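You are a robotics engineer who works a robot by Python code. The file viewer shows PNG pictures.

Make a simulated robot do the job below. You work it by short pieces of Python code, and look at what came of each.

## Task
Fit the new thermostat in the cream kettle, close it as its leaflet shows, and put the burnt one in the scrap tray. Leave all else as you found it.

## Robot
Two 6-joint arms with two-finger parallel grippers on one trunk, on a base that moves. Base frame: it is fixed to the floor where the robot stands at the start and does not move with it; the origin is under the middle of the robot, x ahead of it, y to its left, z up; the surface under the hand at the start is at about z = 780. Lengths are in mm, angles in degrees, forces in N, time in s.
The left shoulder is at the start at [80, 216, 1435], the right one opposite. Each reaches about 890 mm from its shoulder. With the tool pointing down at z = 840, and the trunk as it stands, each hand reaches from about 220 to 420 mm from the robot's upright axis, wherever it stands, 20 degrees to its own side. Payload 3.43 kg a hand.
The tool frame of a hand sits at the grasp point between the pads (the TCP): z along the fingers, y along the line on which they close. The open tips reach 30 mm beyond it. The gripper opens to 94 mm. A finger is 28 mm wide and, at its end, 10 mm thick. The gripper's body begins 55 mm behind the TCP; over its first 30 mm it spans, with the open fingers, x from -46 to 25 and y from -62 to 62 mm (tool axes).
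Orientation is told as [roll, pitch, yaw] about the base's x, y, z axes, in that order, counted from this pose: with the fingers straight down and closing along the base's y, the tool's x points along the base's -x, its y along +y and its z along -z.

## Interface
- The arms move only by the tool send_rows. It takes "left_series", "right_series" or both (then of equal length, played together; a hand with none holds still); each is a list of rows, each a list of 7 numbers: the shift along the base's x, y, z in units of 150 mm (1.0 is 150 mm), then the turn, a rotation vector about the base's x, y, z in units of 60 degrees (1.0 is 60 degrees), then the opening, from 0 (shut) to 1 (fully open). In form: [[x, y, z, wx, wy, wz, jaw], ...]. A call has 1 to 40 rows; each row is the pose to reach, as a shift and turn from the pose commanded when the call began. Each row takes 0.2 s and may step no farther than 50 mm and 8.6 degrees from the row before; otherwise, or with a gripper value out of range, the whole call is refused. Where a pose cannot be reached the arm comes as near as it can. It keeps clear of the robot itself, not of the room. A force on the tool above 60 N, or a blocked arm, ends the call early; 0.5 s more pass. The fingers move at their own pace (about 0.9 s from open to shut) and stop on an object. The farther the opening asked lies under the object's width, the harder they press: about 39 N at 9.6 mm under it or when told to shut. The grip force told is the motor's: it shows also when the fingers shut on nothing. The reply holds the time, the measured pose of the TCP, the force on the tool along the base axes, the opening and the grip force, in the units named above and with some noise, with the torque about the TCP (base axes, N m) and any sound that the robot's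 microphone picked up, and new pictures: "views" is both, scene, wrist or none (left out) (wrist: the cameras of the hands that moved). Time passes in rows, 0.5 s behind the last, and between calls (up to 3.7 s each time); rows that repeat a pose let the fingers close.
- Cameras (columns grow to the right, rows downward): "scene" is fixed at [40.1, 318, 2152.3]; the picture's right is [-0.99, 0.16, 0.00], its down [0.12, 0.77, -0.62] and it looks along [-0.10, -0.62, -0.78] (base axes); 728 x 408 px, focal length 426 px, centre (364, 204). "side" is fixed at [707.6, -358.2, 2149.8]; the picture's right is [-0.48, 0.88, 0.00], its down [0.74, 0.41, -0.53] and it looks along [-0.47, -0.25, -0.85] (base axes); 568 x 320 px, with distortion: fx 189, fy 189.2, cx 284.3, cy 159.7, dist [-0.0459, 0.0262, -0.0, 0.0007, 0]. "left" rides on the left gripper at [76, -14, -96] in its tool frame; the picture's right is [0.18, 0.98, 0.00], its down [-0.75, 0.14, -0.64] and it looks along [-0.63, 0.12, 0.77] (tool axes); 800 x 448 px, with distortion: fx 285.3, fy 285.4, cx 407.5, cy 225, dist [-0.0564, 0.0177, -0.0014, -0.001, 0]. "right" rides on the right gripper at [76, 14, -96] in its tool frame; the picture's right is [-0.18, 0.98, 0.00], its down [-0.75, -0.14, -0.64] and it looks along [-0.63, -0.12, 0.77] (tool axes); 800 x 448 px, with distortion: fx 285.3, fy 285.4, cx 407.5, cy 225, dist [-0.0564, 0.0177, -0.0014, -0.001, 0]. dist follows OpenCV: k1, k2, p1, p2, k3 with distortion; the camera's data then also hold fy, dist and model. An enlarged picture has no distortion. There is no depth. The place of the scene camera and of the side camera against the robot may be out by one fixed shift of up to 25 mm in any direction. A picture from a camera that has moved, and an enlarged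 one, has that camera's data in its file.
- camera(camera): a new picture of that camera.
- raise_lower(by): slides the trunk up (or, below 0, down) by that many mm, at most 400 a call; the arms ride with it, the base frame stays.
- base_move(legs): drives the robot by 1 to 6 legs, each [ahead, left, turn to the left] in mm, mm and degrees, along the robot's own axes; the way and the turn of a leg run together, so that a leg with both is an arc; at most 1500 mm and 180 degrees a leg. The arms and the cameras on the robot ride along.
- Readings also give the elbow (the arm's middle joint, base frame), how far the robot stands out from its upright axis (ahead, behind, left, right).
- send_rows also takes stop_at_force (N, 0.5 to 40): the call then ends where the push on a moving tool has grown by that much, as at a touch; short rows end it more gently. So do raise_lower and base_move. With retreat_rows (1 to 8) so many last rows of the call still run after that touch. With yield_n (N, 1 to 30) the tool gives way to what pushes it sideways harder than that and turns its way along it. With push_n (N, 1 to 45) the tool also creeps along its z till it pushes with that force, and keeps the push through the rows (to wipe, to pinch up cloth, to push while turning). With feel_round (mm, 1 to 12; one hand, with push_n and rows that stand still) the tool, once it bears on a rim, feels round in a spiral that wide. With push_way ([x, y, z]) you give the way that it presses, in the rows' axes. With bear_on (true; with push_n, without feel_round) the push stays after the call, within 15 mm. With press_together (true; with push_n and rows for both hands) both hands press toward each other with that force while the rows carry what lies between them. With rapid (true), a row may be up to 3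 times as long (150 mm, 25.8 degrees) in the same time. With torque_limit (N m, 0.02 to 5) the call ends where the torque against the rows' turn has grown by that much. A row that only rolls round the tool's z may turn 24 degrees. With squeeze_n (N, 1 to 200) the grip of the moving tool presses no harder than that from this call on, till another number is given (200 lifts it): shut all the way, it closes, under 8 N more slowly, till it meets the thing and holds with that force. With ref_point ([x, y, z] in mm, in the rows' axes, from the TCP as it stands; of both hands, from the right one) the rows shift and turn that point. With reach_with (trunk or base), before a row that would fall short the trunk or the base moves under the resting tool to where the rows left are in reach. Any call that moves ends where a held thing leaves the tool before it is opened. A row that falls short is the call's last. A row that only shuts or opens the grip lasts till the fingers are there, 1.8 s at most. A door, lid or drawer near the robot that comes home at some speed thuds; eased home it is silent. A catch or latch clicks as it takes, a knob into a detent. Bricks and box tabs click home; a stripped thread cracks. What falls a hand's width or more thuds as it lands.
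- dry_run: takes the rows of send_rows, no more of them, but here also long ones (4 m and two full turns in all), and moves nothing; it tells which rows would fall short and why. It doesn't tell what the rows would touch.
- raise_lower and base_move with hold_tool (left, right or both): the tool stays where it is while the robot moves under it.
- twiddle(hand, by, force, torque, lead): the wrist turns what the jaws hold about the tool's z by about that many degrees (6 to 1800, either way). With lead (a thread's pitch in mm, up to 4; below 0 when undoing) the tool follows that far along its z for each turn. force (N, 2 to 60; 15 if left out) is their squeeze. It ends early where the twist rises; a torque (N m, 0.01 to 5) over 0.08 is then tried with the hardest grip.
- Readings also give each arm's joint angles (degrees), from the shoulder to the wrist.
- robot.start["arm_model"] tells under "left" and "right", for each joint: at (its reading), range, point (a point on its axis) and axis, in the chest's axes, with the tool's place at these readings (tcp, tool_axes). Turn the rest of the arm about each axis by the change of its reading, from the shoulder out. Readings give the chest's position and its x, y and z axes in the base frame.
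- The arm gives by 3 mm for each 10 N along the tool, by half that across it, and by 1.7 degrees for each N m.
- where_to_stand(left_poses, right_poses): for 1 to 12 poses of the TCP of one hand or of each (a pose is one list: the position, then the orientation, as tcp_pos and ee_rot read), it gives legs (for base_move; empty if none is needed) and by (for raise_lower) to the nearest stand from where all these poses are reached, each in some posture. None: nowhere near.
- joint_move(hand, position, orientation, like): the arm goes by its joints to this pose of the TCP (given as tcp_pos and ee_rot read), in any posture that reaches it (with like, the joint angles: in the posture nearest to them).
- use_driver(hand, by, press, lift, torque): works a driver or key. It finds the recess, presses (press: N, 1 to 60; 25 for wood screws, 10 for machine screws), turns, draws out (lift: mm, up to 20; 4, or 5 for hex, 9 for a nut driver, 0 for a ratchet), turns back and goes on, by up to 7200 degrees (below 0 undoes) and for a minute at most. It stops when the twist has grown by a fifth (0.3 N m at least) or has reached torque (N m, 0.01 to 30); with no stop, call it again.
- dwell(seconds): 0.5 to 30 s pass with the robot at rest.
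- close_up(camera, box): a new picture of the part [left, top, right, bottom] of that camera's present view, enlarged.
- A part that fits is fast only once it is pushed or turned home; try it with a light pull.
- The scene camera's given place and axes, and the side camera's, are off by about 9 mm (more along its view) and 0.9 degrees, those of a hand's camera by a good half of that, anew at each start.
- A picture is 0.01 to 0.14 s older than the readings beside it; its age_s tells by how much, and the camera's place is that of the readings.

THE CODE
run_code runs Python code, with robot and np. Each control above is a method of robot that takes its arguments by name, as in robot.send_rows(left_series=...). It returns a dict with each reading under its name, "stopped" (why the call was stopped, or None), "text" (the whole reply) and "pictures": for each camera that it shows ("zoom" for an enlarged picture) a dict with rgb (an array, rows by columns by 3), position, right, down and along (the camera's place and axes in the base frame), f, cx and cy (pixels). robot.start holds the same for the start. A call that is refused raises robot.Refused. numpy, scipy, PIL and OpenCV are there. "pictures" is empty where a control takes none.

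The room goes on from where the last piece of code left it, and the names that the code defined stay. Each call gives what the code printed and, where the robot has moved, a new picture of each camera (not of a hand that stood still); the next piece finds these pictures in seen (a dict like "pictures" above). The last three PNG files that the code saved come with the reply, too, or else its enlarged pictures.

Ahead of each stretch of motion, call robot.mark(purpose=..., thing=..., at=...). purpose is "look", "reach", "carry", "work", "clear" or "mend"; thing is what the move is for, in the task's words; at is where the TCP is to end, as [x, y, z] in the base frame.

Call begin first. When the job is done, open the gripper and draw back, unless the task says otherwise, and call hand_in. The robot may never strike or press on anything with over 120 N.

Request:
begin()

```text
The code runs in /workdir/runs/start0.
time: 0.0
left_tcp_pos: [456.2, -68.9, 1004.6]
left_ee_rot: [0.0, 0.0, 0.0]
left_contact_force: [0.2, 0.2, 0.2]
left_torque: [-0.02, 0.01, 0.03]
left_width: 94.1
left_grip_force: 0.1
left_joint angles: [-37.2, 21.4, 0.0, 93.0, 0.0, -114.4, 37.2]
left_elbow: [213.2, 113.4, 1108.0]
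right_tcp_pos: [304.8, -450.7, 926.0]
right_ee_rot: [0.0, 0.0, 0.0]
right_contact_force: [-0.7, -0.6, -0.7]
right_torque: [0.0, -0.01, -0.04]
right_width: 94.1
right_grip_force: 0.1
right_joint angles: [46.3, -4.0, 0.0, 111.5, 0.0, -107.4, -46.3]
right_elbow: [87.5, -222.9, 1067.9]
trunk travel left (down, up): [-767.0, 73.0]
robot x, y, heading: [-2.3, -0.3, -0.1]
stands out: [510.0, 332.0, 313.0, 513.0]
chest position: [1.1, -0.6, 1435.2]
chest axes: [[1.0, 0.0, -0.0002], [0.0, 1.0, 0.0001], [0.0002, -0.0001, 1.0]]
at 0 s; pictures: scene, right, left, side
```

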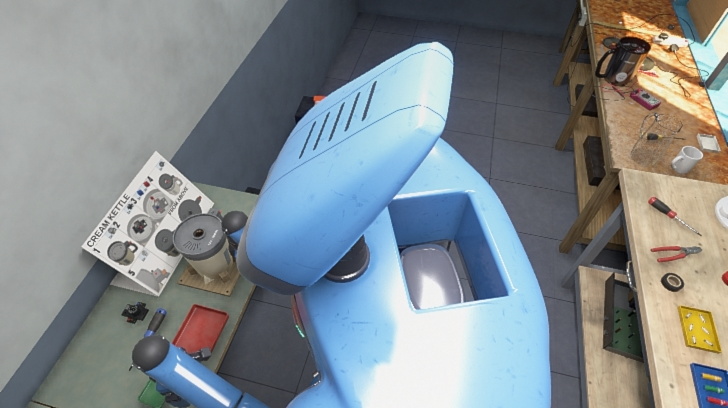

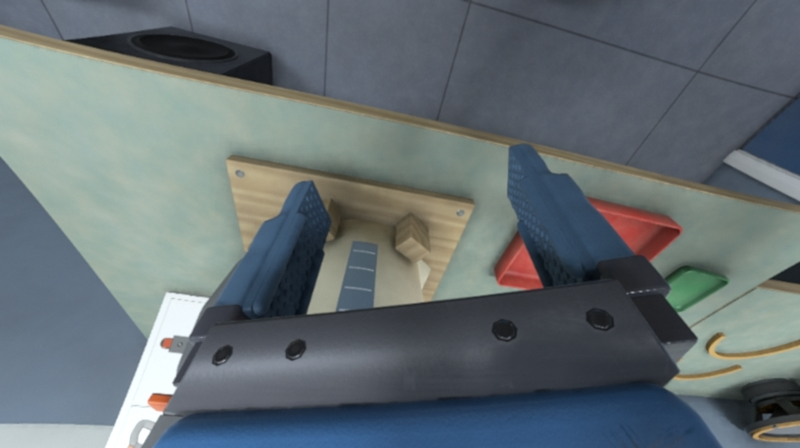

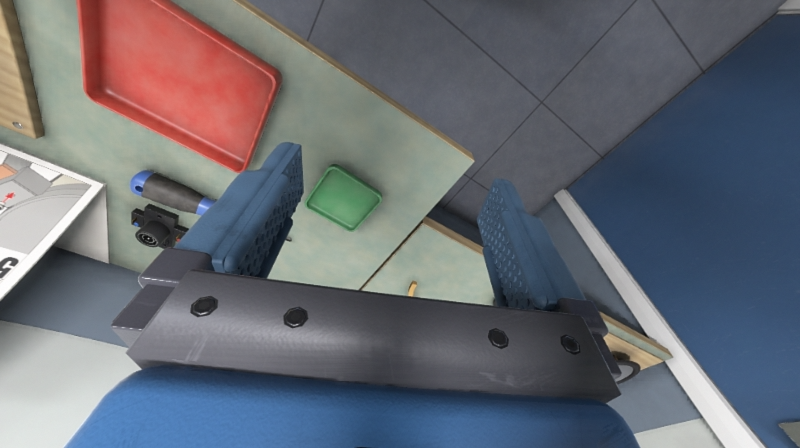

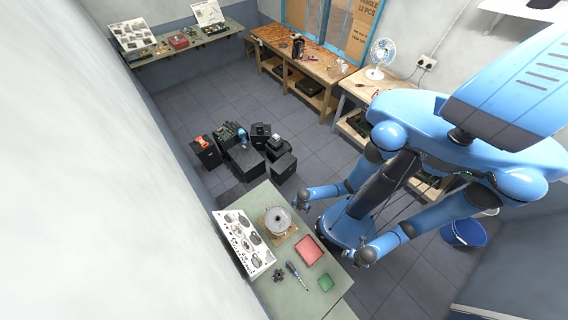

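```python
from PIL import Image
import cv2
def save(p,name,scale=1):
    im=Image.fromarray(p['rgb'])
    if scale!=1: im=im.resize((int(im.width*scale),int(im.height*scale)),Image.LANCZOS)
    im.save(name)
r=robot.close_up(camera='scene',box=[75,145,225,300]); z1=r['pictures']['zoom']; print(r['text'], z1['rgb'].shape)
save(z1,'a.png')
r=robot.close_up(camera='side',box=[205,195,305,290]); z2=r['pictures']['zoom']
save(z2,'b.png')
print(robot.start.keys()); print(robot.start['arm_model'])
for k,v in robot.start['pictures'].items(): print(k,{a:b for a,b in v.items() if a!='rgb'})
```

```text
2.63 times; it has an f, cx and cy of its own (408, 728, 3)
dict_keys(['stopped', 'text', 'time', 'left_tcp_pos', 'left_ee_rot', 'left_contact_force', 'left_torque', 'left_width', 'left_grip_force', 'left_joint angles', 'left_elbow', 'right_tcp_pos', 'right_ee_rot', 'right_contact_force', 'right_torque', 'right_width', 'right_grip_force', 'right_joint angles', 'right_elbow', 'trunk travel left (down, up)', 'robot x, y, heading', 'stands out', 'chest position', 'chest axes', 'pictures', 'arm_model'])
{'left': {'at': [-37.18, 21.4, 0.0, 92.96, 0.0, -114.36, 37.18], 'range': [[-107.0, 107.0], [-66.0, 124.0], [0.0, 0.0], [2.0, 147.0], [-164.0, 164.0], [-115.0, 115.0], [-172.0, 172.0]], 'point': [[79.7, 215.8, 102.1], [79.8, 215.8, 0.2], [111.4, 191.8, -101.0], [212.7, 115.0, -323.7], [298.6, 49.8, -315.5], [455.3, -69.0, -226.4], [455.3, -69.0, -296.4]], 'axis': [[-0.0002, 0.0001, 1.0], [-0.6043, -0.7968, 0.0], [0.0, 0.0, 0.0], [-0.6043, -0.7968, 0.0], [-0.7258, 0.5504, -0.4126], [-0.6042, -0.7968, -0.0001], [-0.0003, 0.0001, 1.0]], 'slides': [False, False, False, False, False, False, False], 'tcp': [455.4, -69.0, -431.4], 'tool_axes': [[-1.0, 0.0, -0.0003], [0.0, 1.0, -0.0001], [0.0003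, -0.0001, -1.0]]}, 'right': {'at': [46.34, -4.04, 0.0, 111.45, 0.0, -107.4, -46.35], 'range': [[-107.0, 107.0], [-66.0, 124.0], [0.0, 0.0], [2.0, 147.0], [-164.0, 164.0], [-115.0, 115.0], [-172.0, 172.0]], 'point': [[79.7, -215.5, 102.1], [79.8, -215.5, 0.2], [74.5, -210.0, -108.2], [87.7, -223.7, -363.9], [162.2, -301.9, -368.8], [304.5, -451.0, -304.2], [304.5, -451.0, -374.2]], 'axis': [[0.0002, -0.0001, -1.0], [-0.7234, -0.6904, -0.0001], [0.0, 0.0, 0.0], [-0.7234, -0.6904, -0.0001], [0.6587, -0.6903, 0.2993], [-0.7234, -0.6904, 0.0], [0.0002, -0.0002, -1.0]], 'slides': [False, False, False, False, False, False, False], 'tcp': [304.5, -451.0, -509.2], 'tool_axes': [[-1.0, -0.0001, -0.0002], [-0.0001, 1.0, -0.0002], [0.0002, -0.0002, -1.0]]}}
scene {'position': array([  40.1,  318. , 2152.3]), 'right': array([-0.9878,  0.1559,  0.    ]), 'down': array([ 0.1219,  0.7727, -0.623 ]), 'along': array([-0.0971, -0.6153, -0.7823]), 'f': 426.5, 'cx': 364.0, 'cy': 204.0, 'age_s': 0.08}
right {'position': array([ 227.5, -435. , 1022.4]), 'right': array([0.1846, 0.9828, 0.0012]), 'down': array([ 0.7527, -0.1421,  0.6428]), 'along': array([ 0.6319, -0.1178, -0.7661]), 'f': 285.3, 'cx': 407.5, 'cy': 225.0, 'fy': 285.4, 'dist': array([-0.0564,  0.0177, -0.0014, -0.001 ,  0.    ]), 'model': 'radial', 'age_s': 0.047}
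left {'position': array([ 378.7,  -83.1, 1098.9]), 'right': array([-1.837e-01,  9.830e-01, -7.000e-04]), 'down': array([0.754 , 0.1413, 0.6415]), 'along': array([ 0.6307,  0.1173, -0.7671]), 'f': 285.3, 'cx': 407.5, 'cy': 225.0, 'fy': 285.4, 'dist': array([-0.0564,  0.0177, -0.0014, -0.001 ,  0.    ]), 'model': 'radial', 'age_s': 0.032}
side {'position': array([ 707.6, -358.2, 2149.8]), 'right': array([-0.4783,  0.8782,  0.    ]), 'down': array([ 0.745 ,  0.4057, -0.5295]), 'along': array([-0.465 , -0.2532, -0.8483]), 'f': 189.0, 'cx': 284.3, 'cy': 159.7, 'fy': 189.2, 'dist': array([-0.0459,  0.0262, -0.    ,  0.0007,  0.    ]), 'model': 'radial', 'age_s': 0.065}
at 0 s; pictures: a.png, b.png
```

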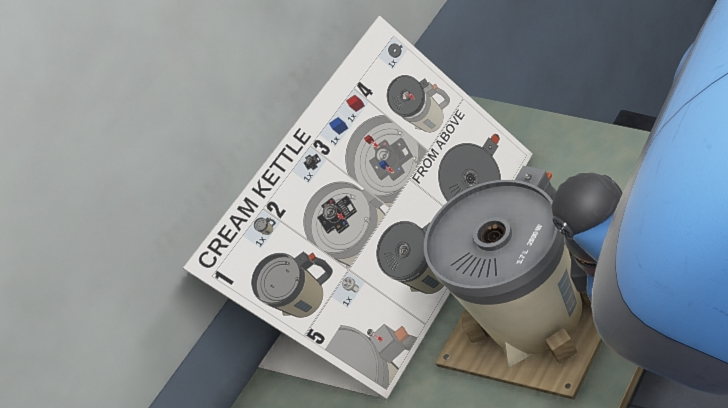

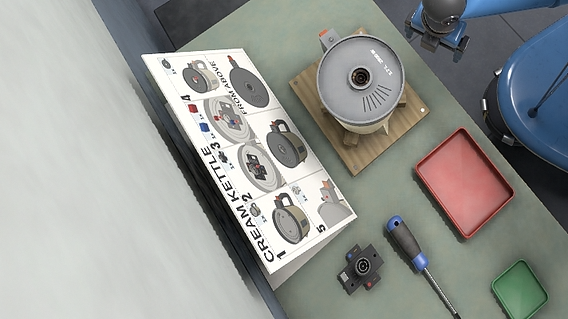

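```python
def ray(p,u,v):
    u=np.asarray(u,float);v=np.asarray(v,float)
    if 'dist' in p and p.get('dist') is not None:
        K=np.array([[p['f'],0,p['cx']],[0,p.get('fy',p['f']),p['cy']],[0,0,1]])
        q=cv2.undistortPointsIter(np.array([[[u,v]]],float),K,np.array(p['dist'],float),None,None,(3,100,1e-9))[0,0]
    else: q=np.array([(u-p['cx'])/p['f'],(v-p['cy'])/p.get('fy',p['f'])])
    d=q[0]*np.array(p['right'])+q[1]*np.array(p['down'])+np.array(p['along'])
    return np.array(p['position'],float),d/np.linalg.norm(d)
def onz(p,u,v,z):
    o,d=ray(p,u,v); return o+d*(z-o[2])/d[2]
def tri(*obs):
    A=np.zeros((3,3));b=np.zeros(3);L=[]
    for p,u,v in obs:
        o,d=ray(p,u,v);M=np.eye(3)-np.outer(d,d);A+=M;b+=M@o;L.append((o,M))
    X=np.linalg.solve(A,b)
    return X,[round(float(np.linalg.norm(M@(X-o))),1) for o,M in L]
def proj(p,X):
    X=np.asarray(X,float)-np.array(p['position'])
    z=X@np.array(p['along']);x=X@np.array(p['right'])/z;y=X@np.array(p['down'])/z
    if p.get('dist') is not None:
        k1,k2,p1,p2,k3=p['dist'];r2=x*x+y*y;k=1+k1*r2+k2*r2**2+k3*r2**3
        x,y=x*k+2*p1*x*y+p2*(r2+2*x*x),y*k+p1*(r2+2*y*y)+2*p2*x*y
    return np.stack([p['f']*x+p['cx'],p.get('fy',p['f'])*y+p['cy']],-1)
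def zoom(cam,box):
    return robot.close_up(camera=cam,box=[float(b) for b in box])['pictures']['zoom']
np.set_printoptions(precision=2,suppress=True)
for z in (z1,z2): print({a:b for a,b in z.items() if a!='rgb'})
# leaflet corners
C=[tri((z1,183,269),(z2,270,274)),tri((z1,380,16),(z2,142,56)),tri((z1,532,153),(z2,244,49)),tri((z1,387,398),(z2,357,216))]
for c in C: print(c)
tiles=[]
for y in range(148,290,45):
    for x in (76,130):
        tiles.append(zoom('scene',[x,y,x+100,y+56]))
print(tiles[0]['f'])
def rect(tiles,O,U,V,W,H):
    gx,gy=np.meshgrid(np.linspace(0,1,W),np.linspace(0,1,H))
    P=O+gx[...,None]*U+gy[...,None]*V
    acc=np.zeros((H,W,3));ws=np.zeros((H,W))
    for t in tiles:
        uv=proj(t,P).astype(np.float32);h,w=t['rgb'].shape[:2]
        wt=np.clip(np.minimum(np.minimum(uv[...,0],w-1-uv[...,0]),np.minimum(uv[...,1],h-1-uv[...,1])),0,30)
        acc+=cv2.remap(t['rgb'],uv[...,0],uv[...,1],cv2.INTER_CUBIC)*wt[...,None];ws+=wt
    return (acc/np.maximum(ws,1e-6)[...,None]).clip(0,255).astype(np.uint8)
O=C[0][0];U=C[1][0]-O;V=C[3][0]-O
leaf=rect(tiles,O-0.02*U-0.02*V,U*1.04,V*1.04,1800,int(1800*np.linalg.norm(V)/np.linalg.norm(U)))
Image.fromarray(leaf).save('leaf.png')
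```

```text
{'position': array([  40.1,  318. , 2152.3]), 'right': array([-0.99,  0.16,  0.  ]), 'down': array([ 0.12,  0.77, -0.62]), 'along': array([-0.1 , -0.62, -0.78]), 'f': 1122.7, 'cx': 927.3, 'cy': 155.3, 'age_s': 0.08}
{'position': array([ 707.6, -358.2, 2149.8]), 'right': array([-0.48,  0.88,  0.  ]), 'down': array([ 0.74,  0.41, -0.53]), 'along': array([-0.47, -0.25, -0.85]), 'f': 618.9, 'cx': 382.1, 'cy': -115.7, 'age_s': 0.065}
(array([ 786.35, -508.92, 1053.53]), [7.5, 7.5])
(array([ 620.13, -896.33, 1054.92]), [10.5, 10.5])
(array([ 480.41, -832.58,  801.37]), [12.2, 12.2])
(array([ 645.48, -450.  ,  794.77]), [9.2, 9.2])
3105.0
at 0 s; pictures: leaf.png
```

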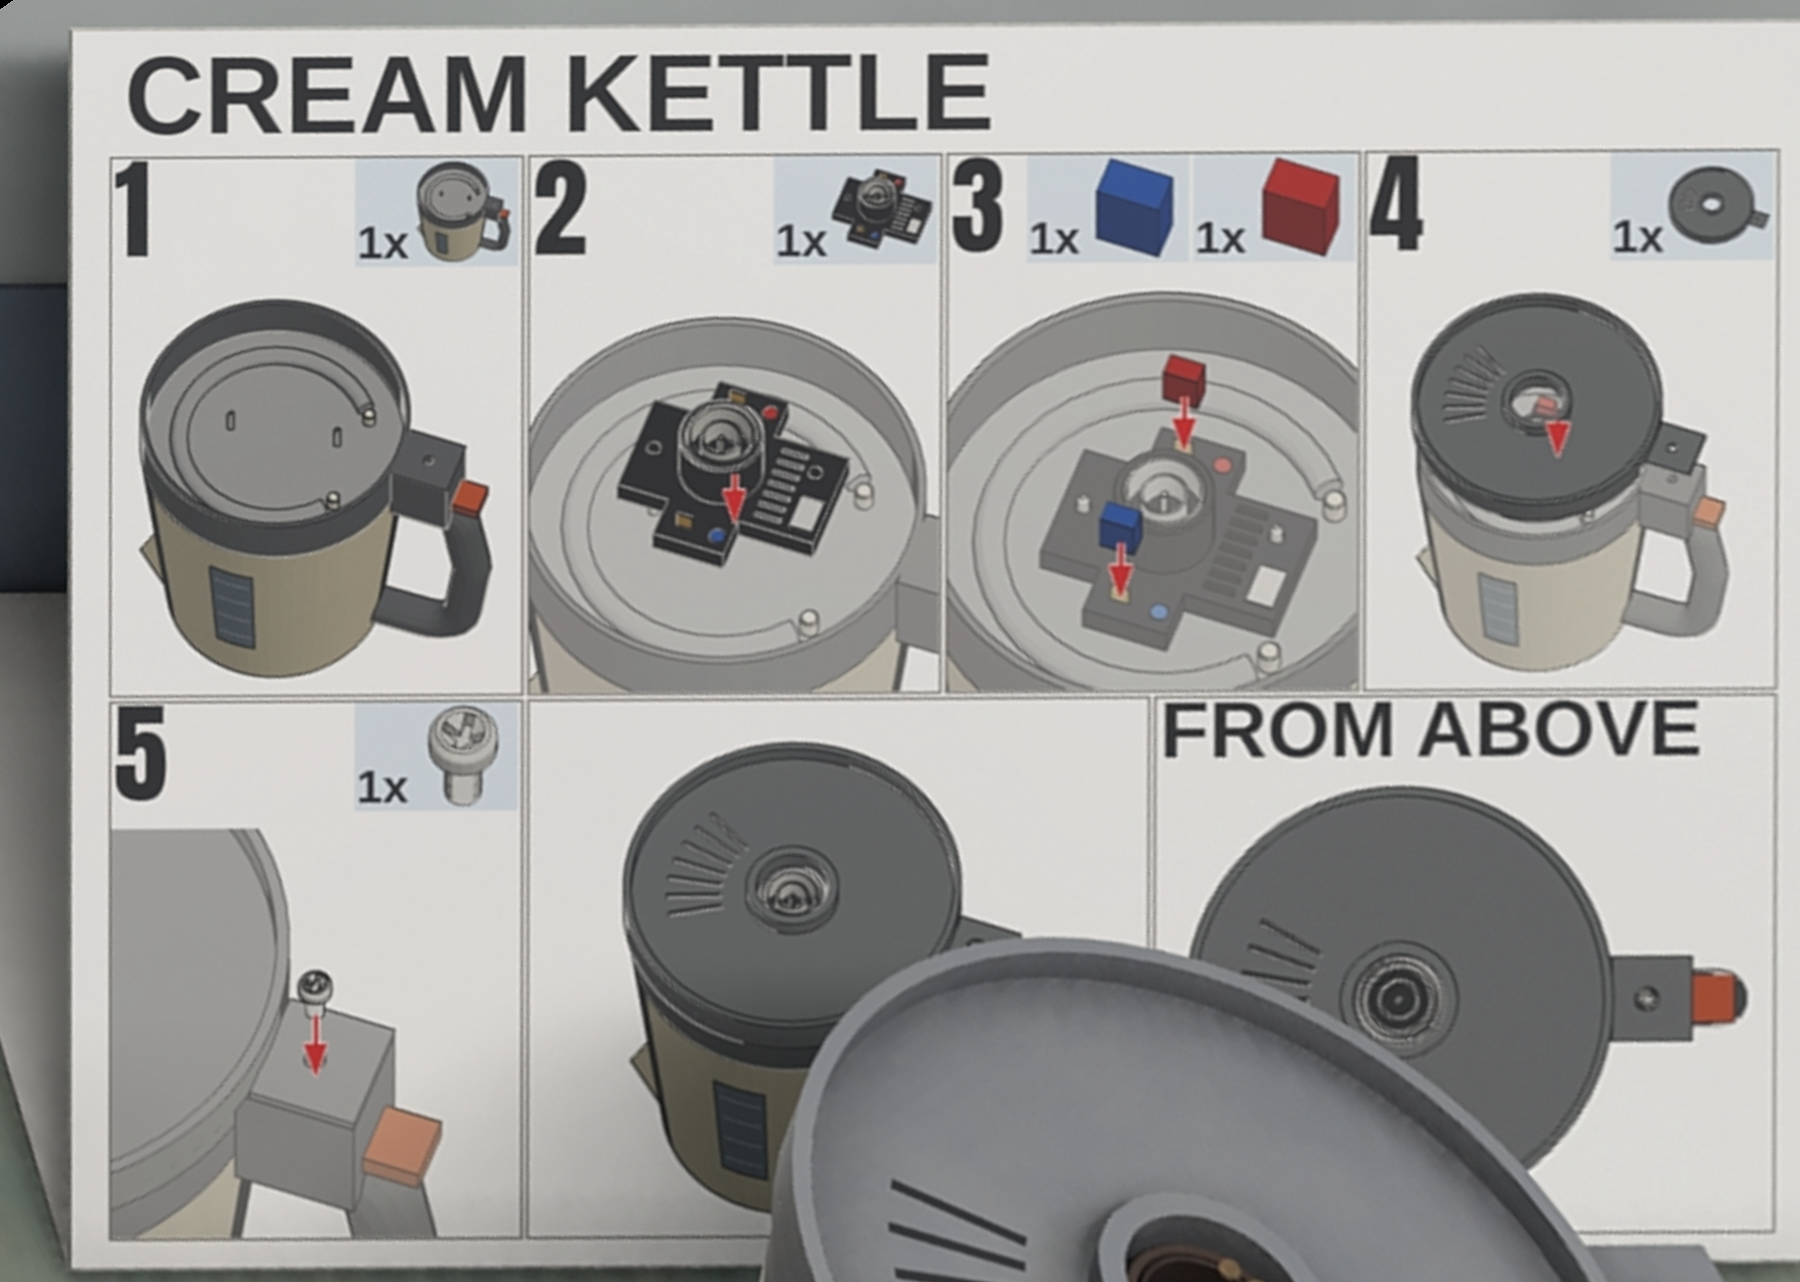

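```python
def grid(ps,name,cols=2,scale=1):
    ims=[p['rgb'] if isinstance(p,dict) else p for p in ps]
    h=max(i.shape[0] for i in ims);w=max(i.shape[1] for i in ims)
    rows=(len(ims)+cols-1)//cols
    G=np.zeros((rows*h,cols*w,3),np.uint8)
    for k,i in enumerate(ims): G[k//cols*h:k//cols*h+i.shape[0],k%cols*w:k%cols*w+i.shape[1]]=i
    save({'rgb':G},name,scale)
S=robot.start['pictures']
k1=zoom('scene',[145,200,265,268]); k2=zoom('side',[245,200,315,240])
save(k1,'a.png',2);save(k2,'b.png',2)
t1=zoom('scene',[105,295,185,340]); t2=zoom('side',[260,256,330,296])
t3=zoom('scene',[100,295,300,408]);t4=zoom('side',[255,225,375,300])
grid([t1,t2,t3,t4],'c.png',scale=1.3)
```

```text
at 0 s; pictures: a.png, b.png, c.png
```

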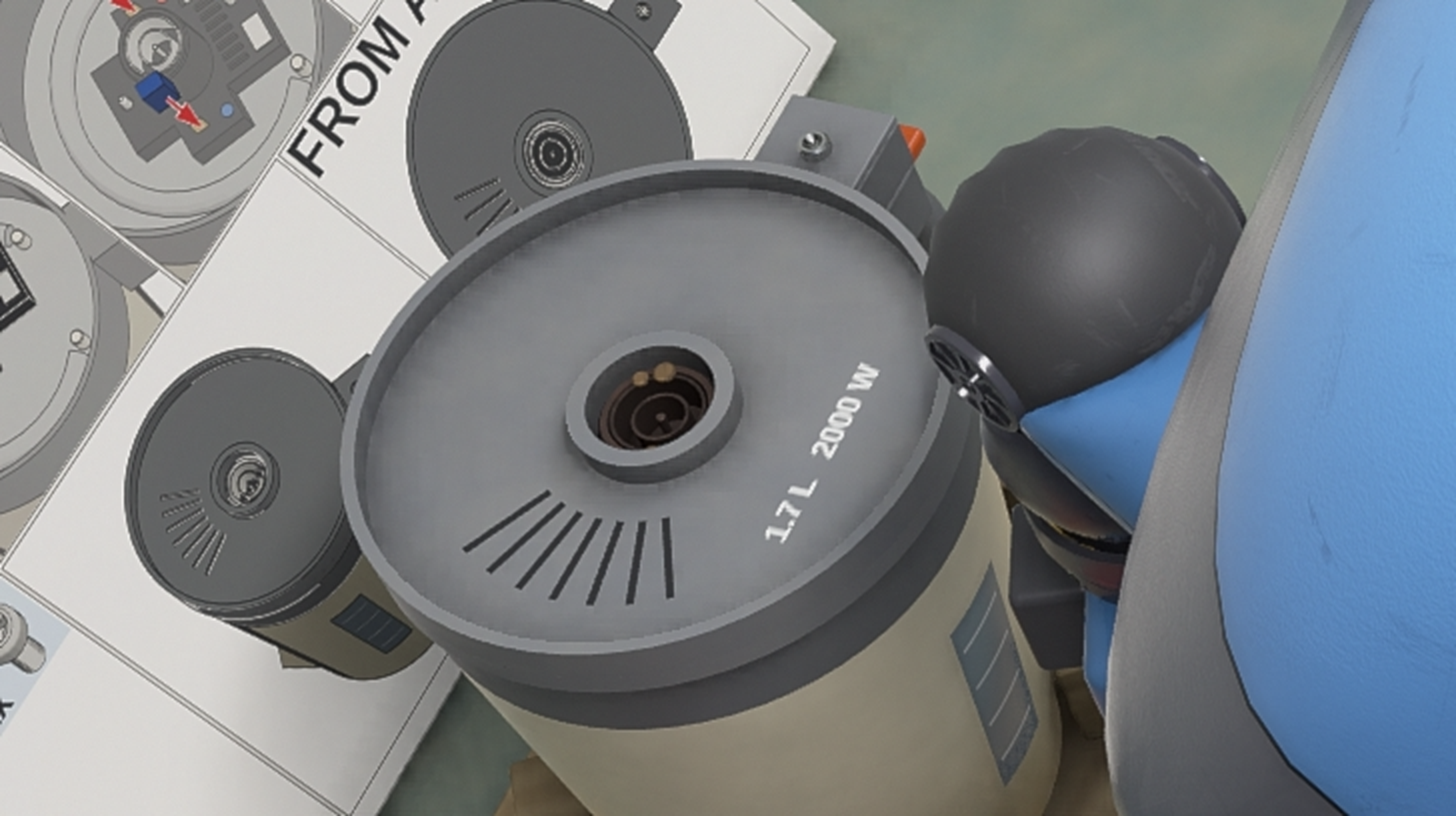

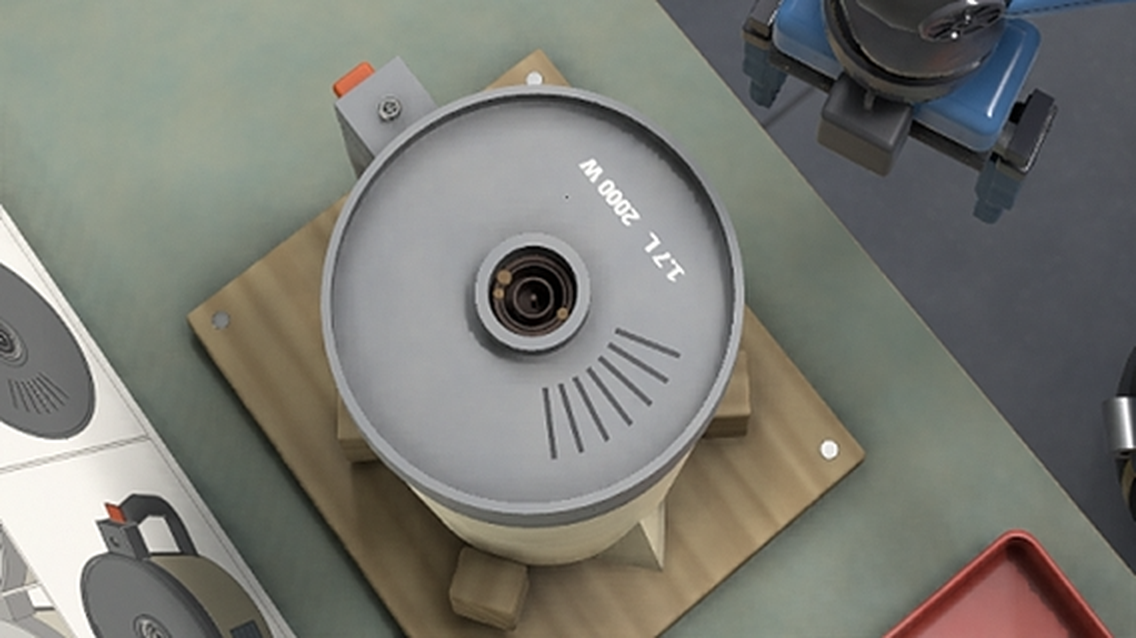

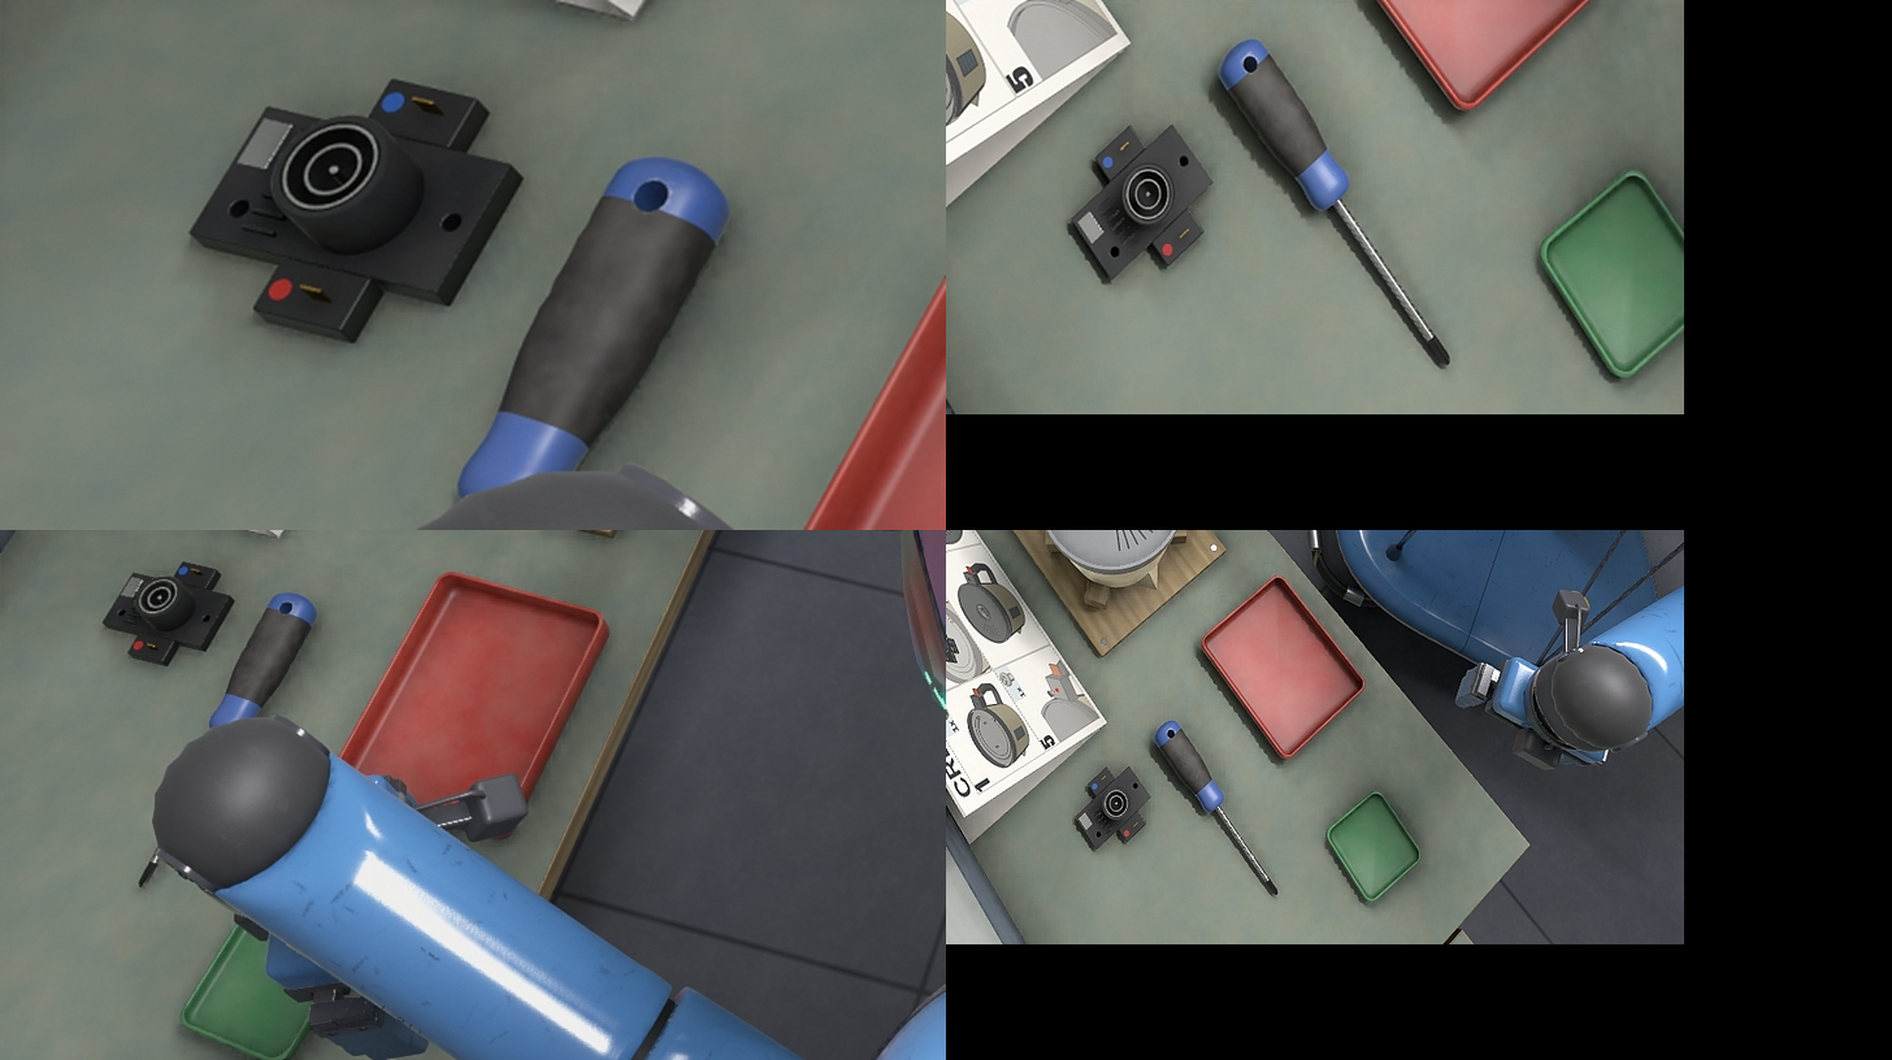

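```python
print('screw',tri((k1,814/2,141/2),(k2,389/2,106/2)))
print('hub',tri((k1,650/2,398/2),(k2,532/2,292/2)))
s=1.3
def g(x,y,c,r): return x/s-728*c,y/s-408*r
print('blue dot',tri((t1,*g(393,102,0,0)),(t2,*g(1108,162,1,0))))
print('red dot',tri((t1,*g(280,290,0,0)),(t2,*g(1167,250,1,0))))
print('pin',tri((t1,*g(333,169,0,0)),(t2,*g(1148,195,1,0))))
print('drv hole',tri((t1,*g(651,196,0,0)),(t2,*g(1250,64,1,0))))
print('drv tip',tri((t3,*g(141,885,0,1)),(t2,*g(1446,365,1,0))))
L1=zoom('left',[110,160,290,261]); L2=zoom('left',[0,80,180,200]); L3=zoom('left',[270,130,490,260]);L4=zoom('left',[40,0,340,180])
grid([L1,L2,L3,L4],'a.png')
R1=zoom('right',[210,130,330,200]);R2=zoom('right',[380,180,520,300]);R3=zoom('right',[480,180,740,330]);R4=zoom('right',[80,280,300,448])
grid([R1,R2,R3,R4],'b.png')
grid([zoom('side',[100,0,260,90]),zoom('side',[170,100,330,200]),zoom('side',[200,170,400,320]),zoom('scene',[560,0,728,200]),zoom('scene',[560,200,728,408])],'c.png')
```

```text
screw (array([ 419.08, -629.65,  997.19]), [9.0, 9.0])
hub (array([ 456.32, -542.97, 1001.99]), [9.0, 9.0])
blue dot (array([ 708.87, -429.18,  800.19]), [9.4, 9.4])
red dot (array([ 731.18, -375.36,  799.37]), [9.2, 9.2])
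pin (array([ 711.87, -398.76,  821.5 ]), [9.5, 9.5])
drv hole (array([ 622.19, -377.2 ,  819.96]), [9.2, 9.2])
drv tip (array([ 702.2 , -204.7 ,  793.69]), [9.7, 9.7])
at 0 s; pictures: a.png, b.png, c.png
```

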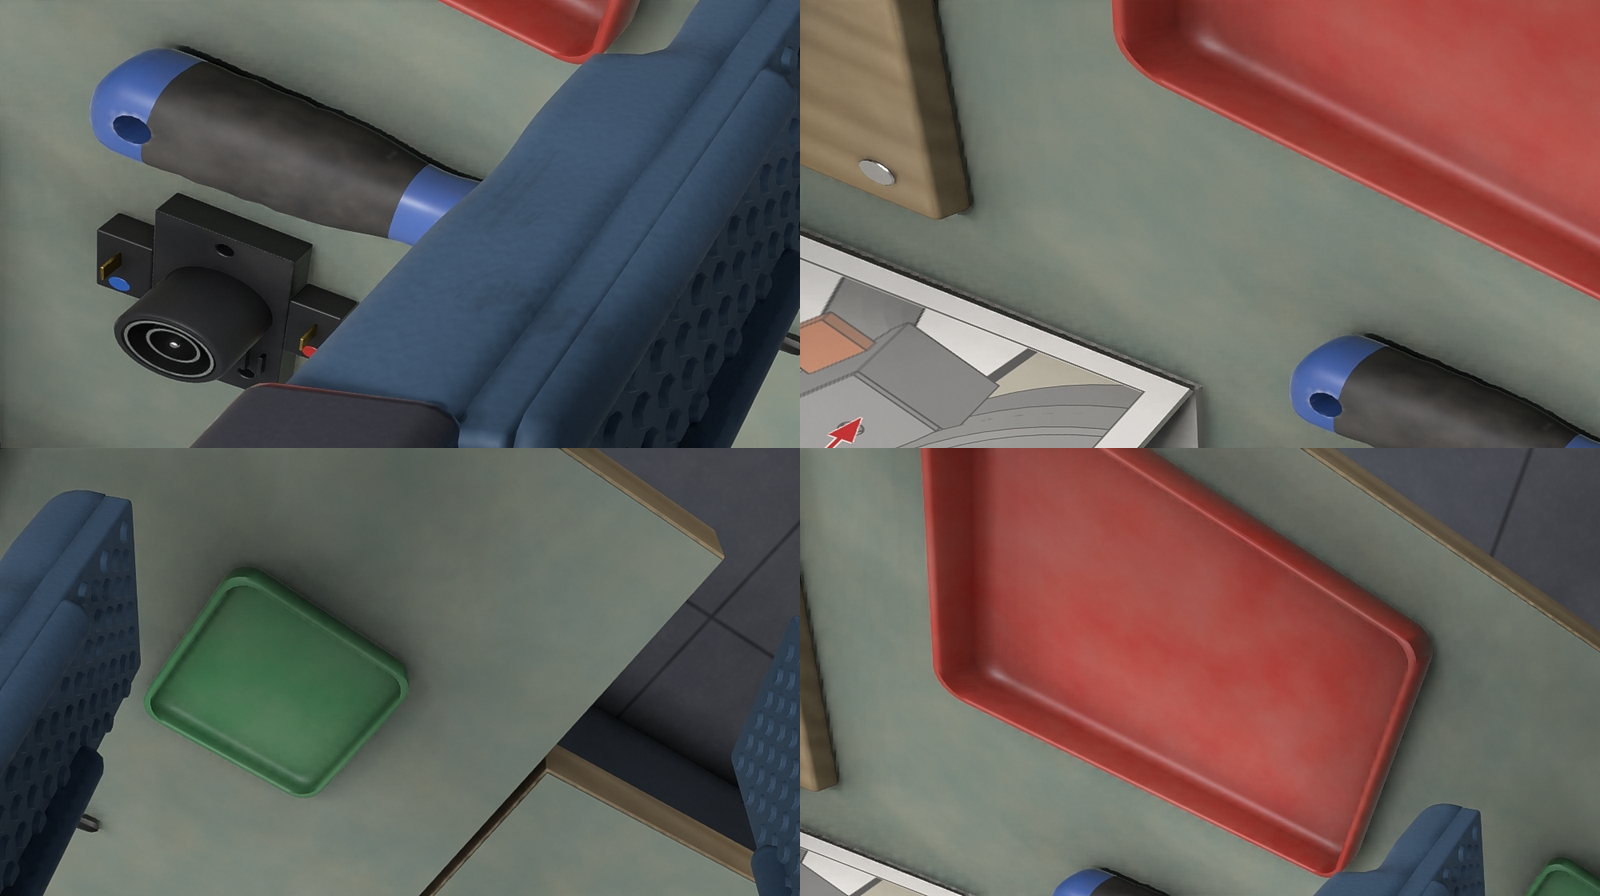

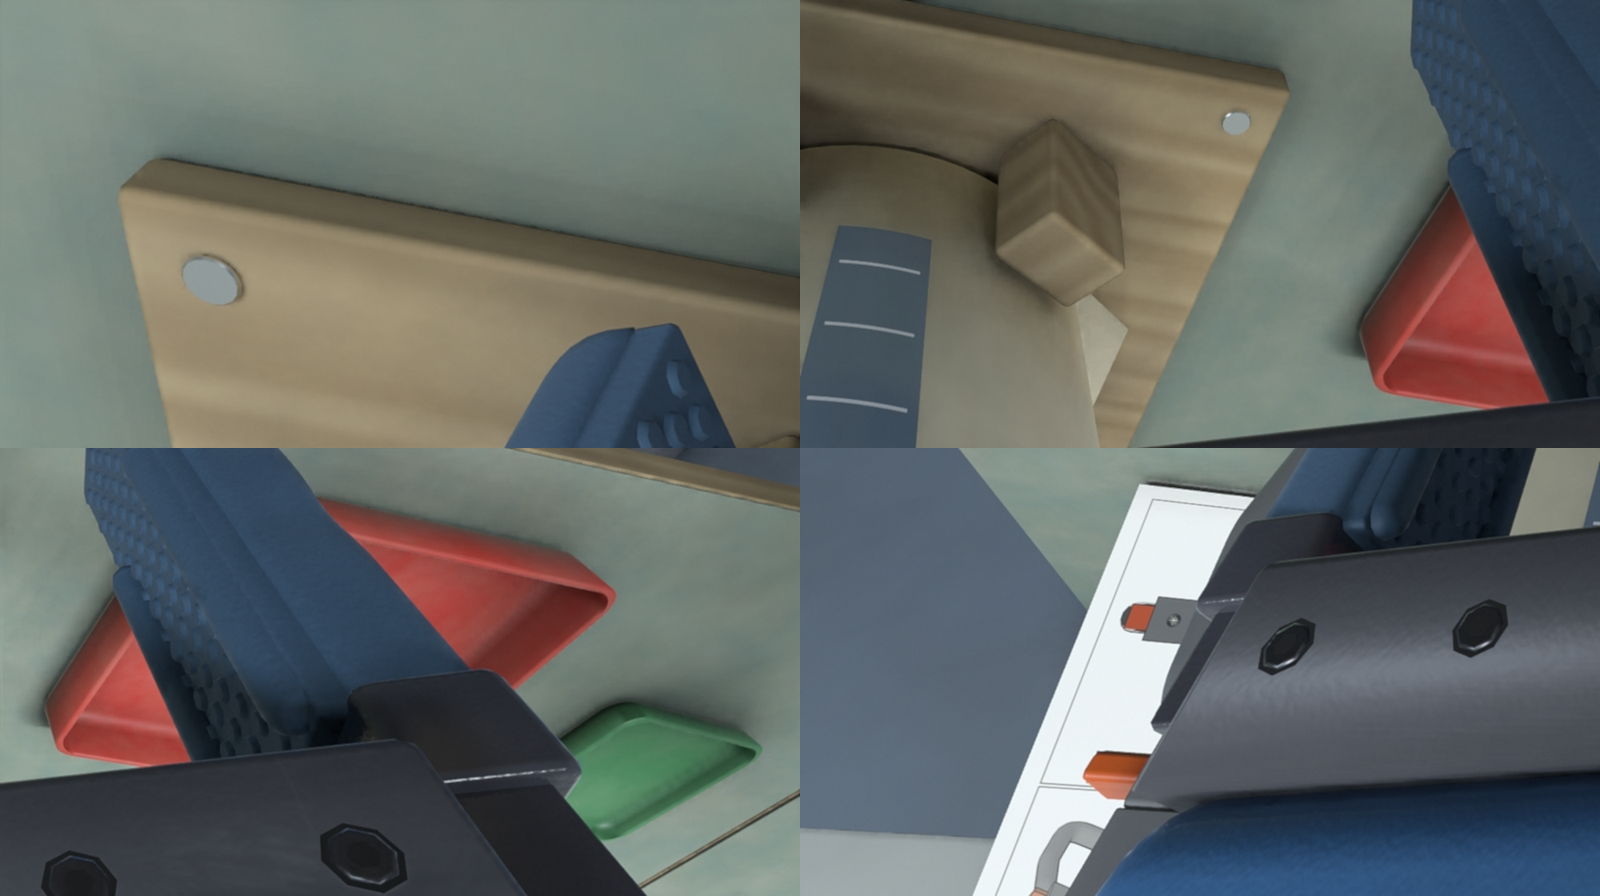

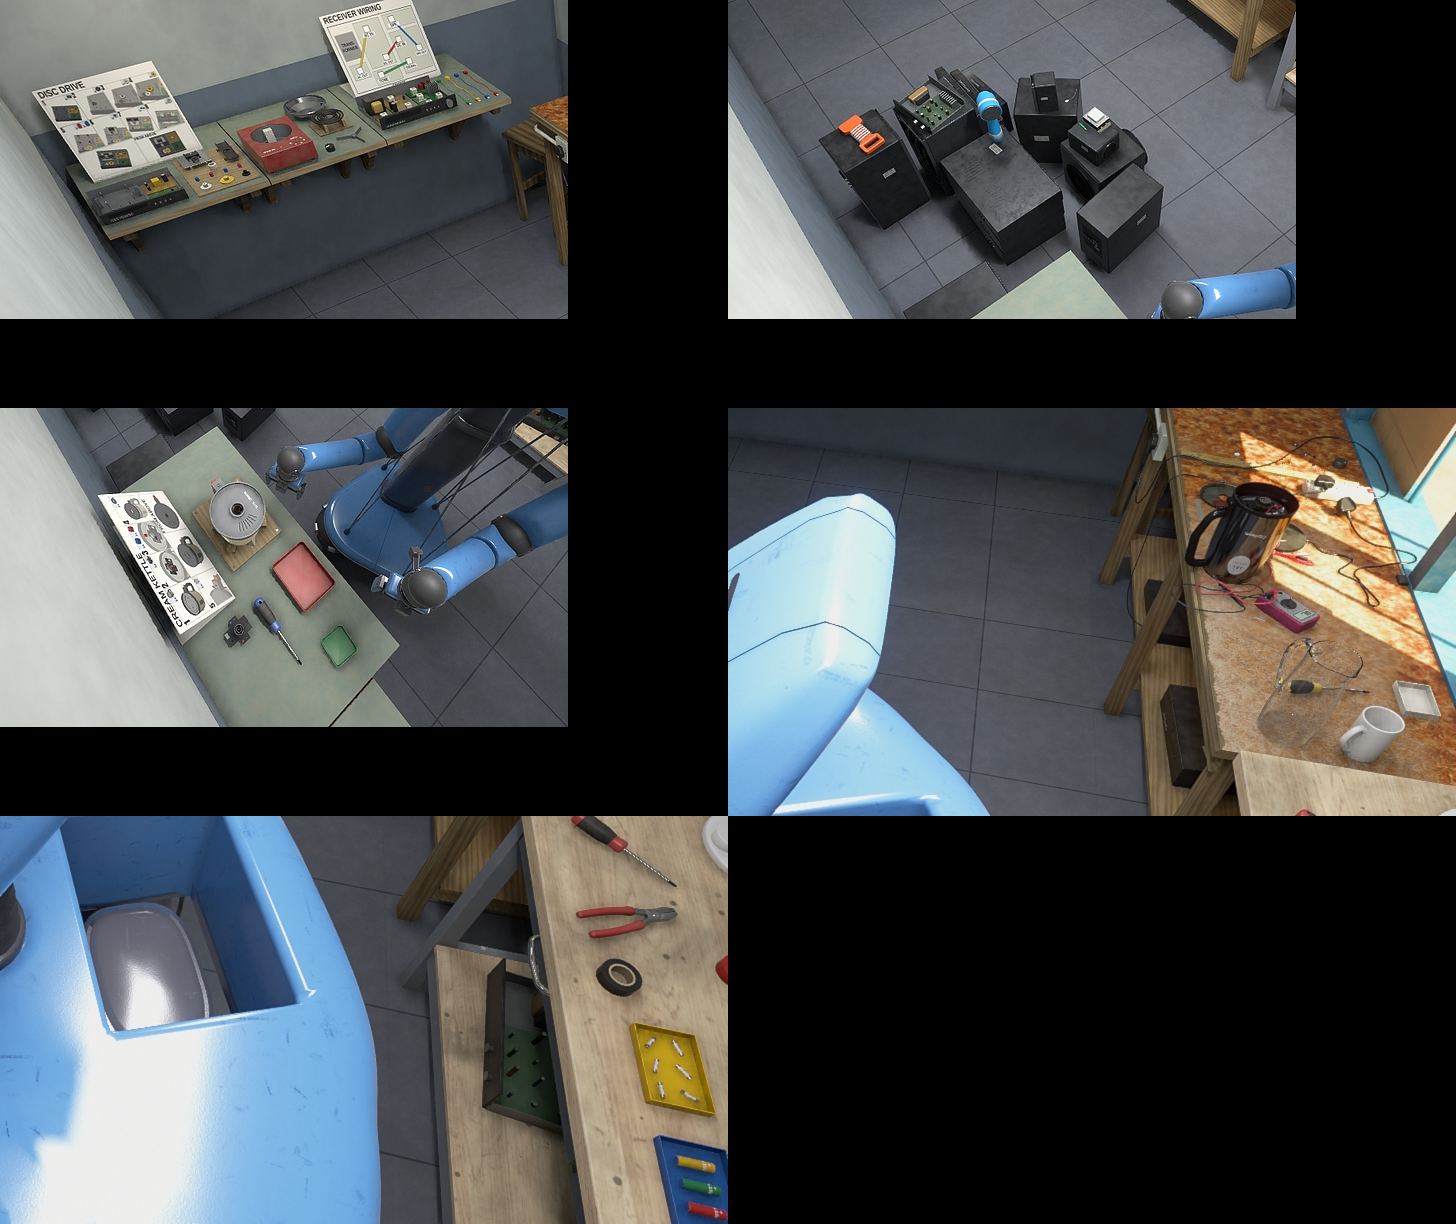

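```python
np.set_printoptions(precision=4,suppress=True)
for p in (L1,L2,L3,L4,R1,R2,R3,R4): print(p['position'],p['right'],p['down'],p['along'],p['f'],p['cx'],p['cy'])
r=robot.camera(camera='left');print(r.keys(),r['text'])
np.set_printoptions(precision=2,suppress=True)
def zat(cam,u,v,w=None):
    W,H={'scene':(728,408),'side':(568,320)}.get(cam,(800,448))
    w=w or W/6;h=w*H/W
    l=min(max(u-w/2,0),W-w);t=min(max(v-h/2,0),H-h)
    return zoom(cam,[l,t,l+w,t+h])
A1=zat('scene',208,280);A2=zat('side',278,226);A3=zat('side',330,285);A4=zat('scene',145,280);A5=zat('side',255,262);A6=zat('side',250,200)
grid([A1,A2,A4,A5],'a.png');grid([A3,A6,zat('scene',225,200)],'b.png')
F1=zoom('left',[150,120,400,300]);F2=zoom('left',[400,150,650,330]);F3=zoom('right',[170,150,420,330]);F4=zoom('right',[430,120,680,300])
grid([F1,F2,F3,F4],'c.png')
```

```text
[ 378.7  -83.1 1098.9] [-0.1837  0.983  -0.0007] [0.754  0.1413 0.6415] [ 0.6307  0.1173 -0.7671] 1193.8 1295.3 284.9
[ 378.7  -83.1 1098.9] [-0.1837  0.983  -0.0007] [0.754  0.1413 0.6415] [ 0.6307  0.1173 -0.7671] 1018.8 1518.5 537.2
[ 378.7  -83.1 1098.9] [-0.1837  0.983  -0.0007] [0.754  0.1413 0.6415] [ 0.6307  0.1173 -0.7671] 968.9 495.3 327.2
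[ 378.7  -83.1 1098.9] [-0.1837  0.983  -0.0007] [0.754  0.1413 0.6415] [ 0.6307  0.1173 -0.7671] 677.8 934.8 555.0
[ 227.5 -435.  1022.4] [0.1846 0.9828 0.0012] [ 0.7527 -0.1421  0.6428] [ 0.6319 -0.1178 -0.7661] 1772.2 1270.3 603.7
[ 227.5 -435.  1022.4] [0.1846 0.9828 0.0012] [ 0.7527 -0.1421  0.6428] [ 0.6319 -0.1178 -0.7661] 1052.3 240.4 167.1
[ 227.5 -435.  1022.4] [0.1846 0.9828 0.0012] [ 0.7527 -0.1421  0.6428] [ 0.6319 -0.1178 -0.7661] 811.4 -201.4 132.2
[ 227.5 -435.  1022.4] [0.1846 0.9828 0.0012] [ 0.7527 -0.1421  0.6428] [ 0.6319 -0.1178 -0.7661] 717.3 966.1 -139.7
dict_keys(['stopped', 'text', 'taken', 'pictures']) taken
at 0 s; pictures: a.png, b.png, c.png
```

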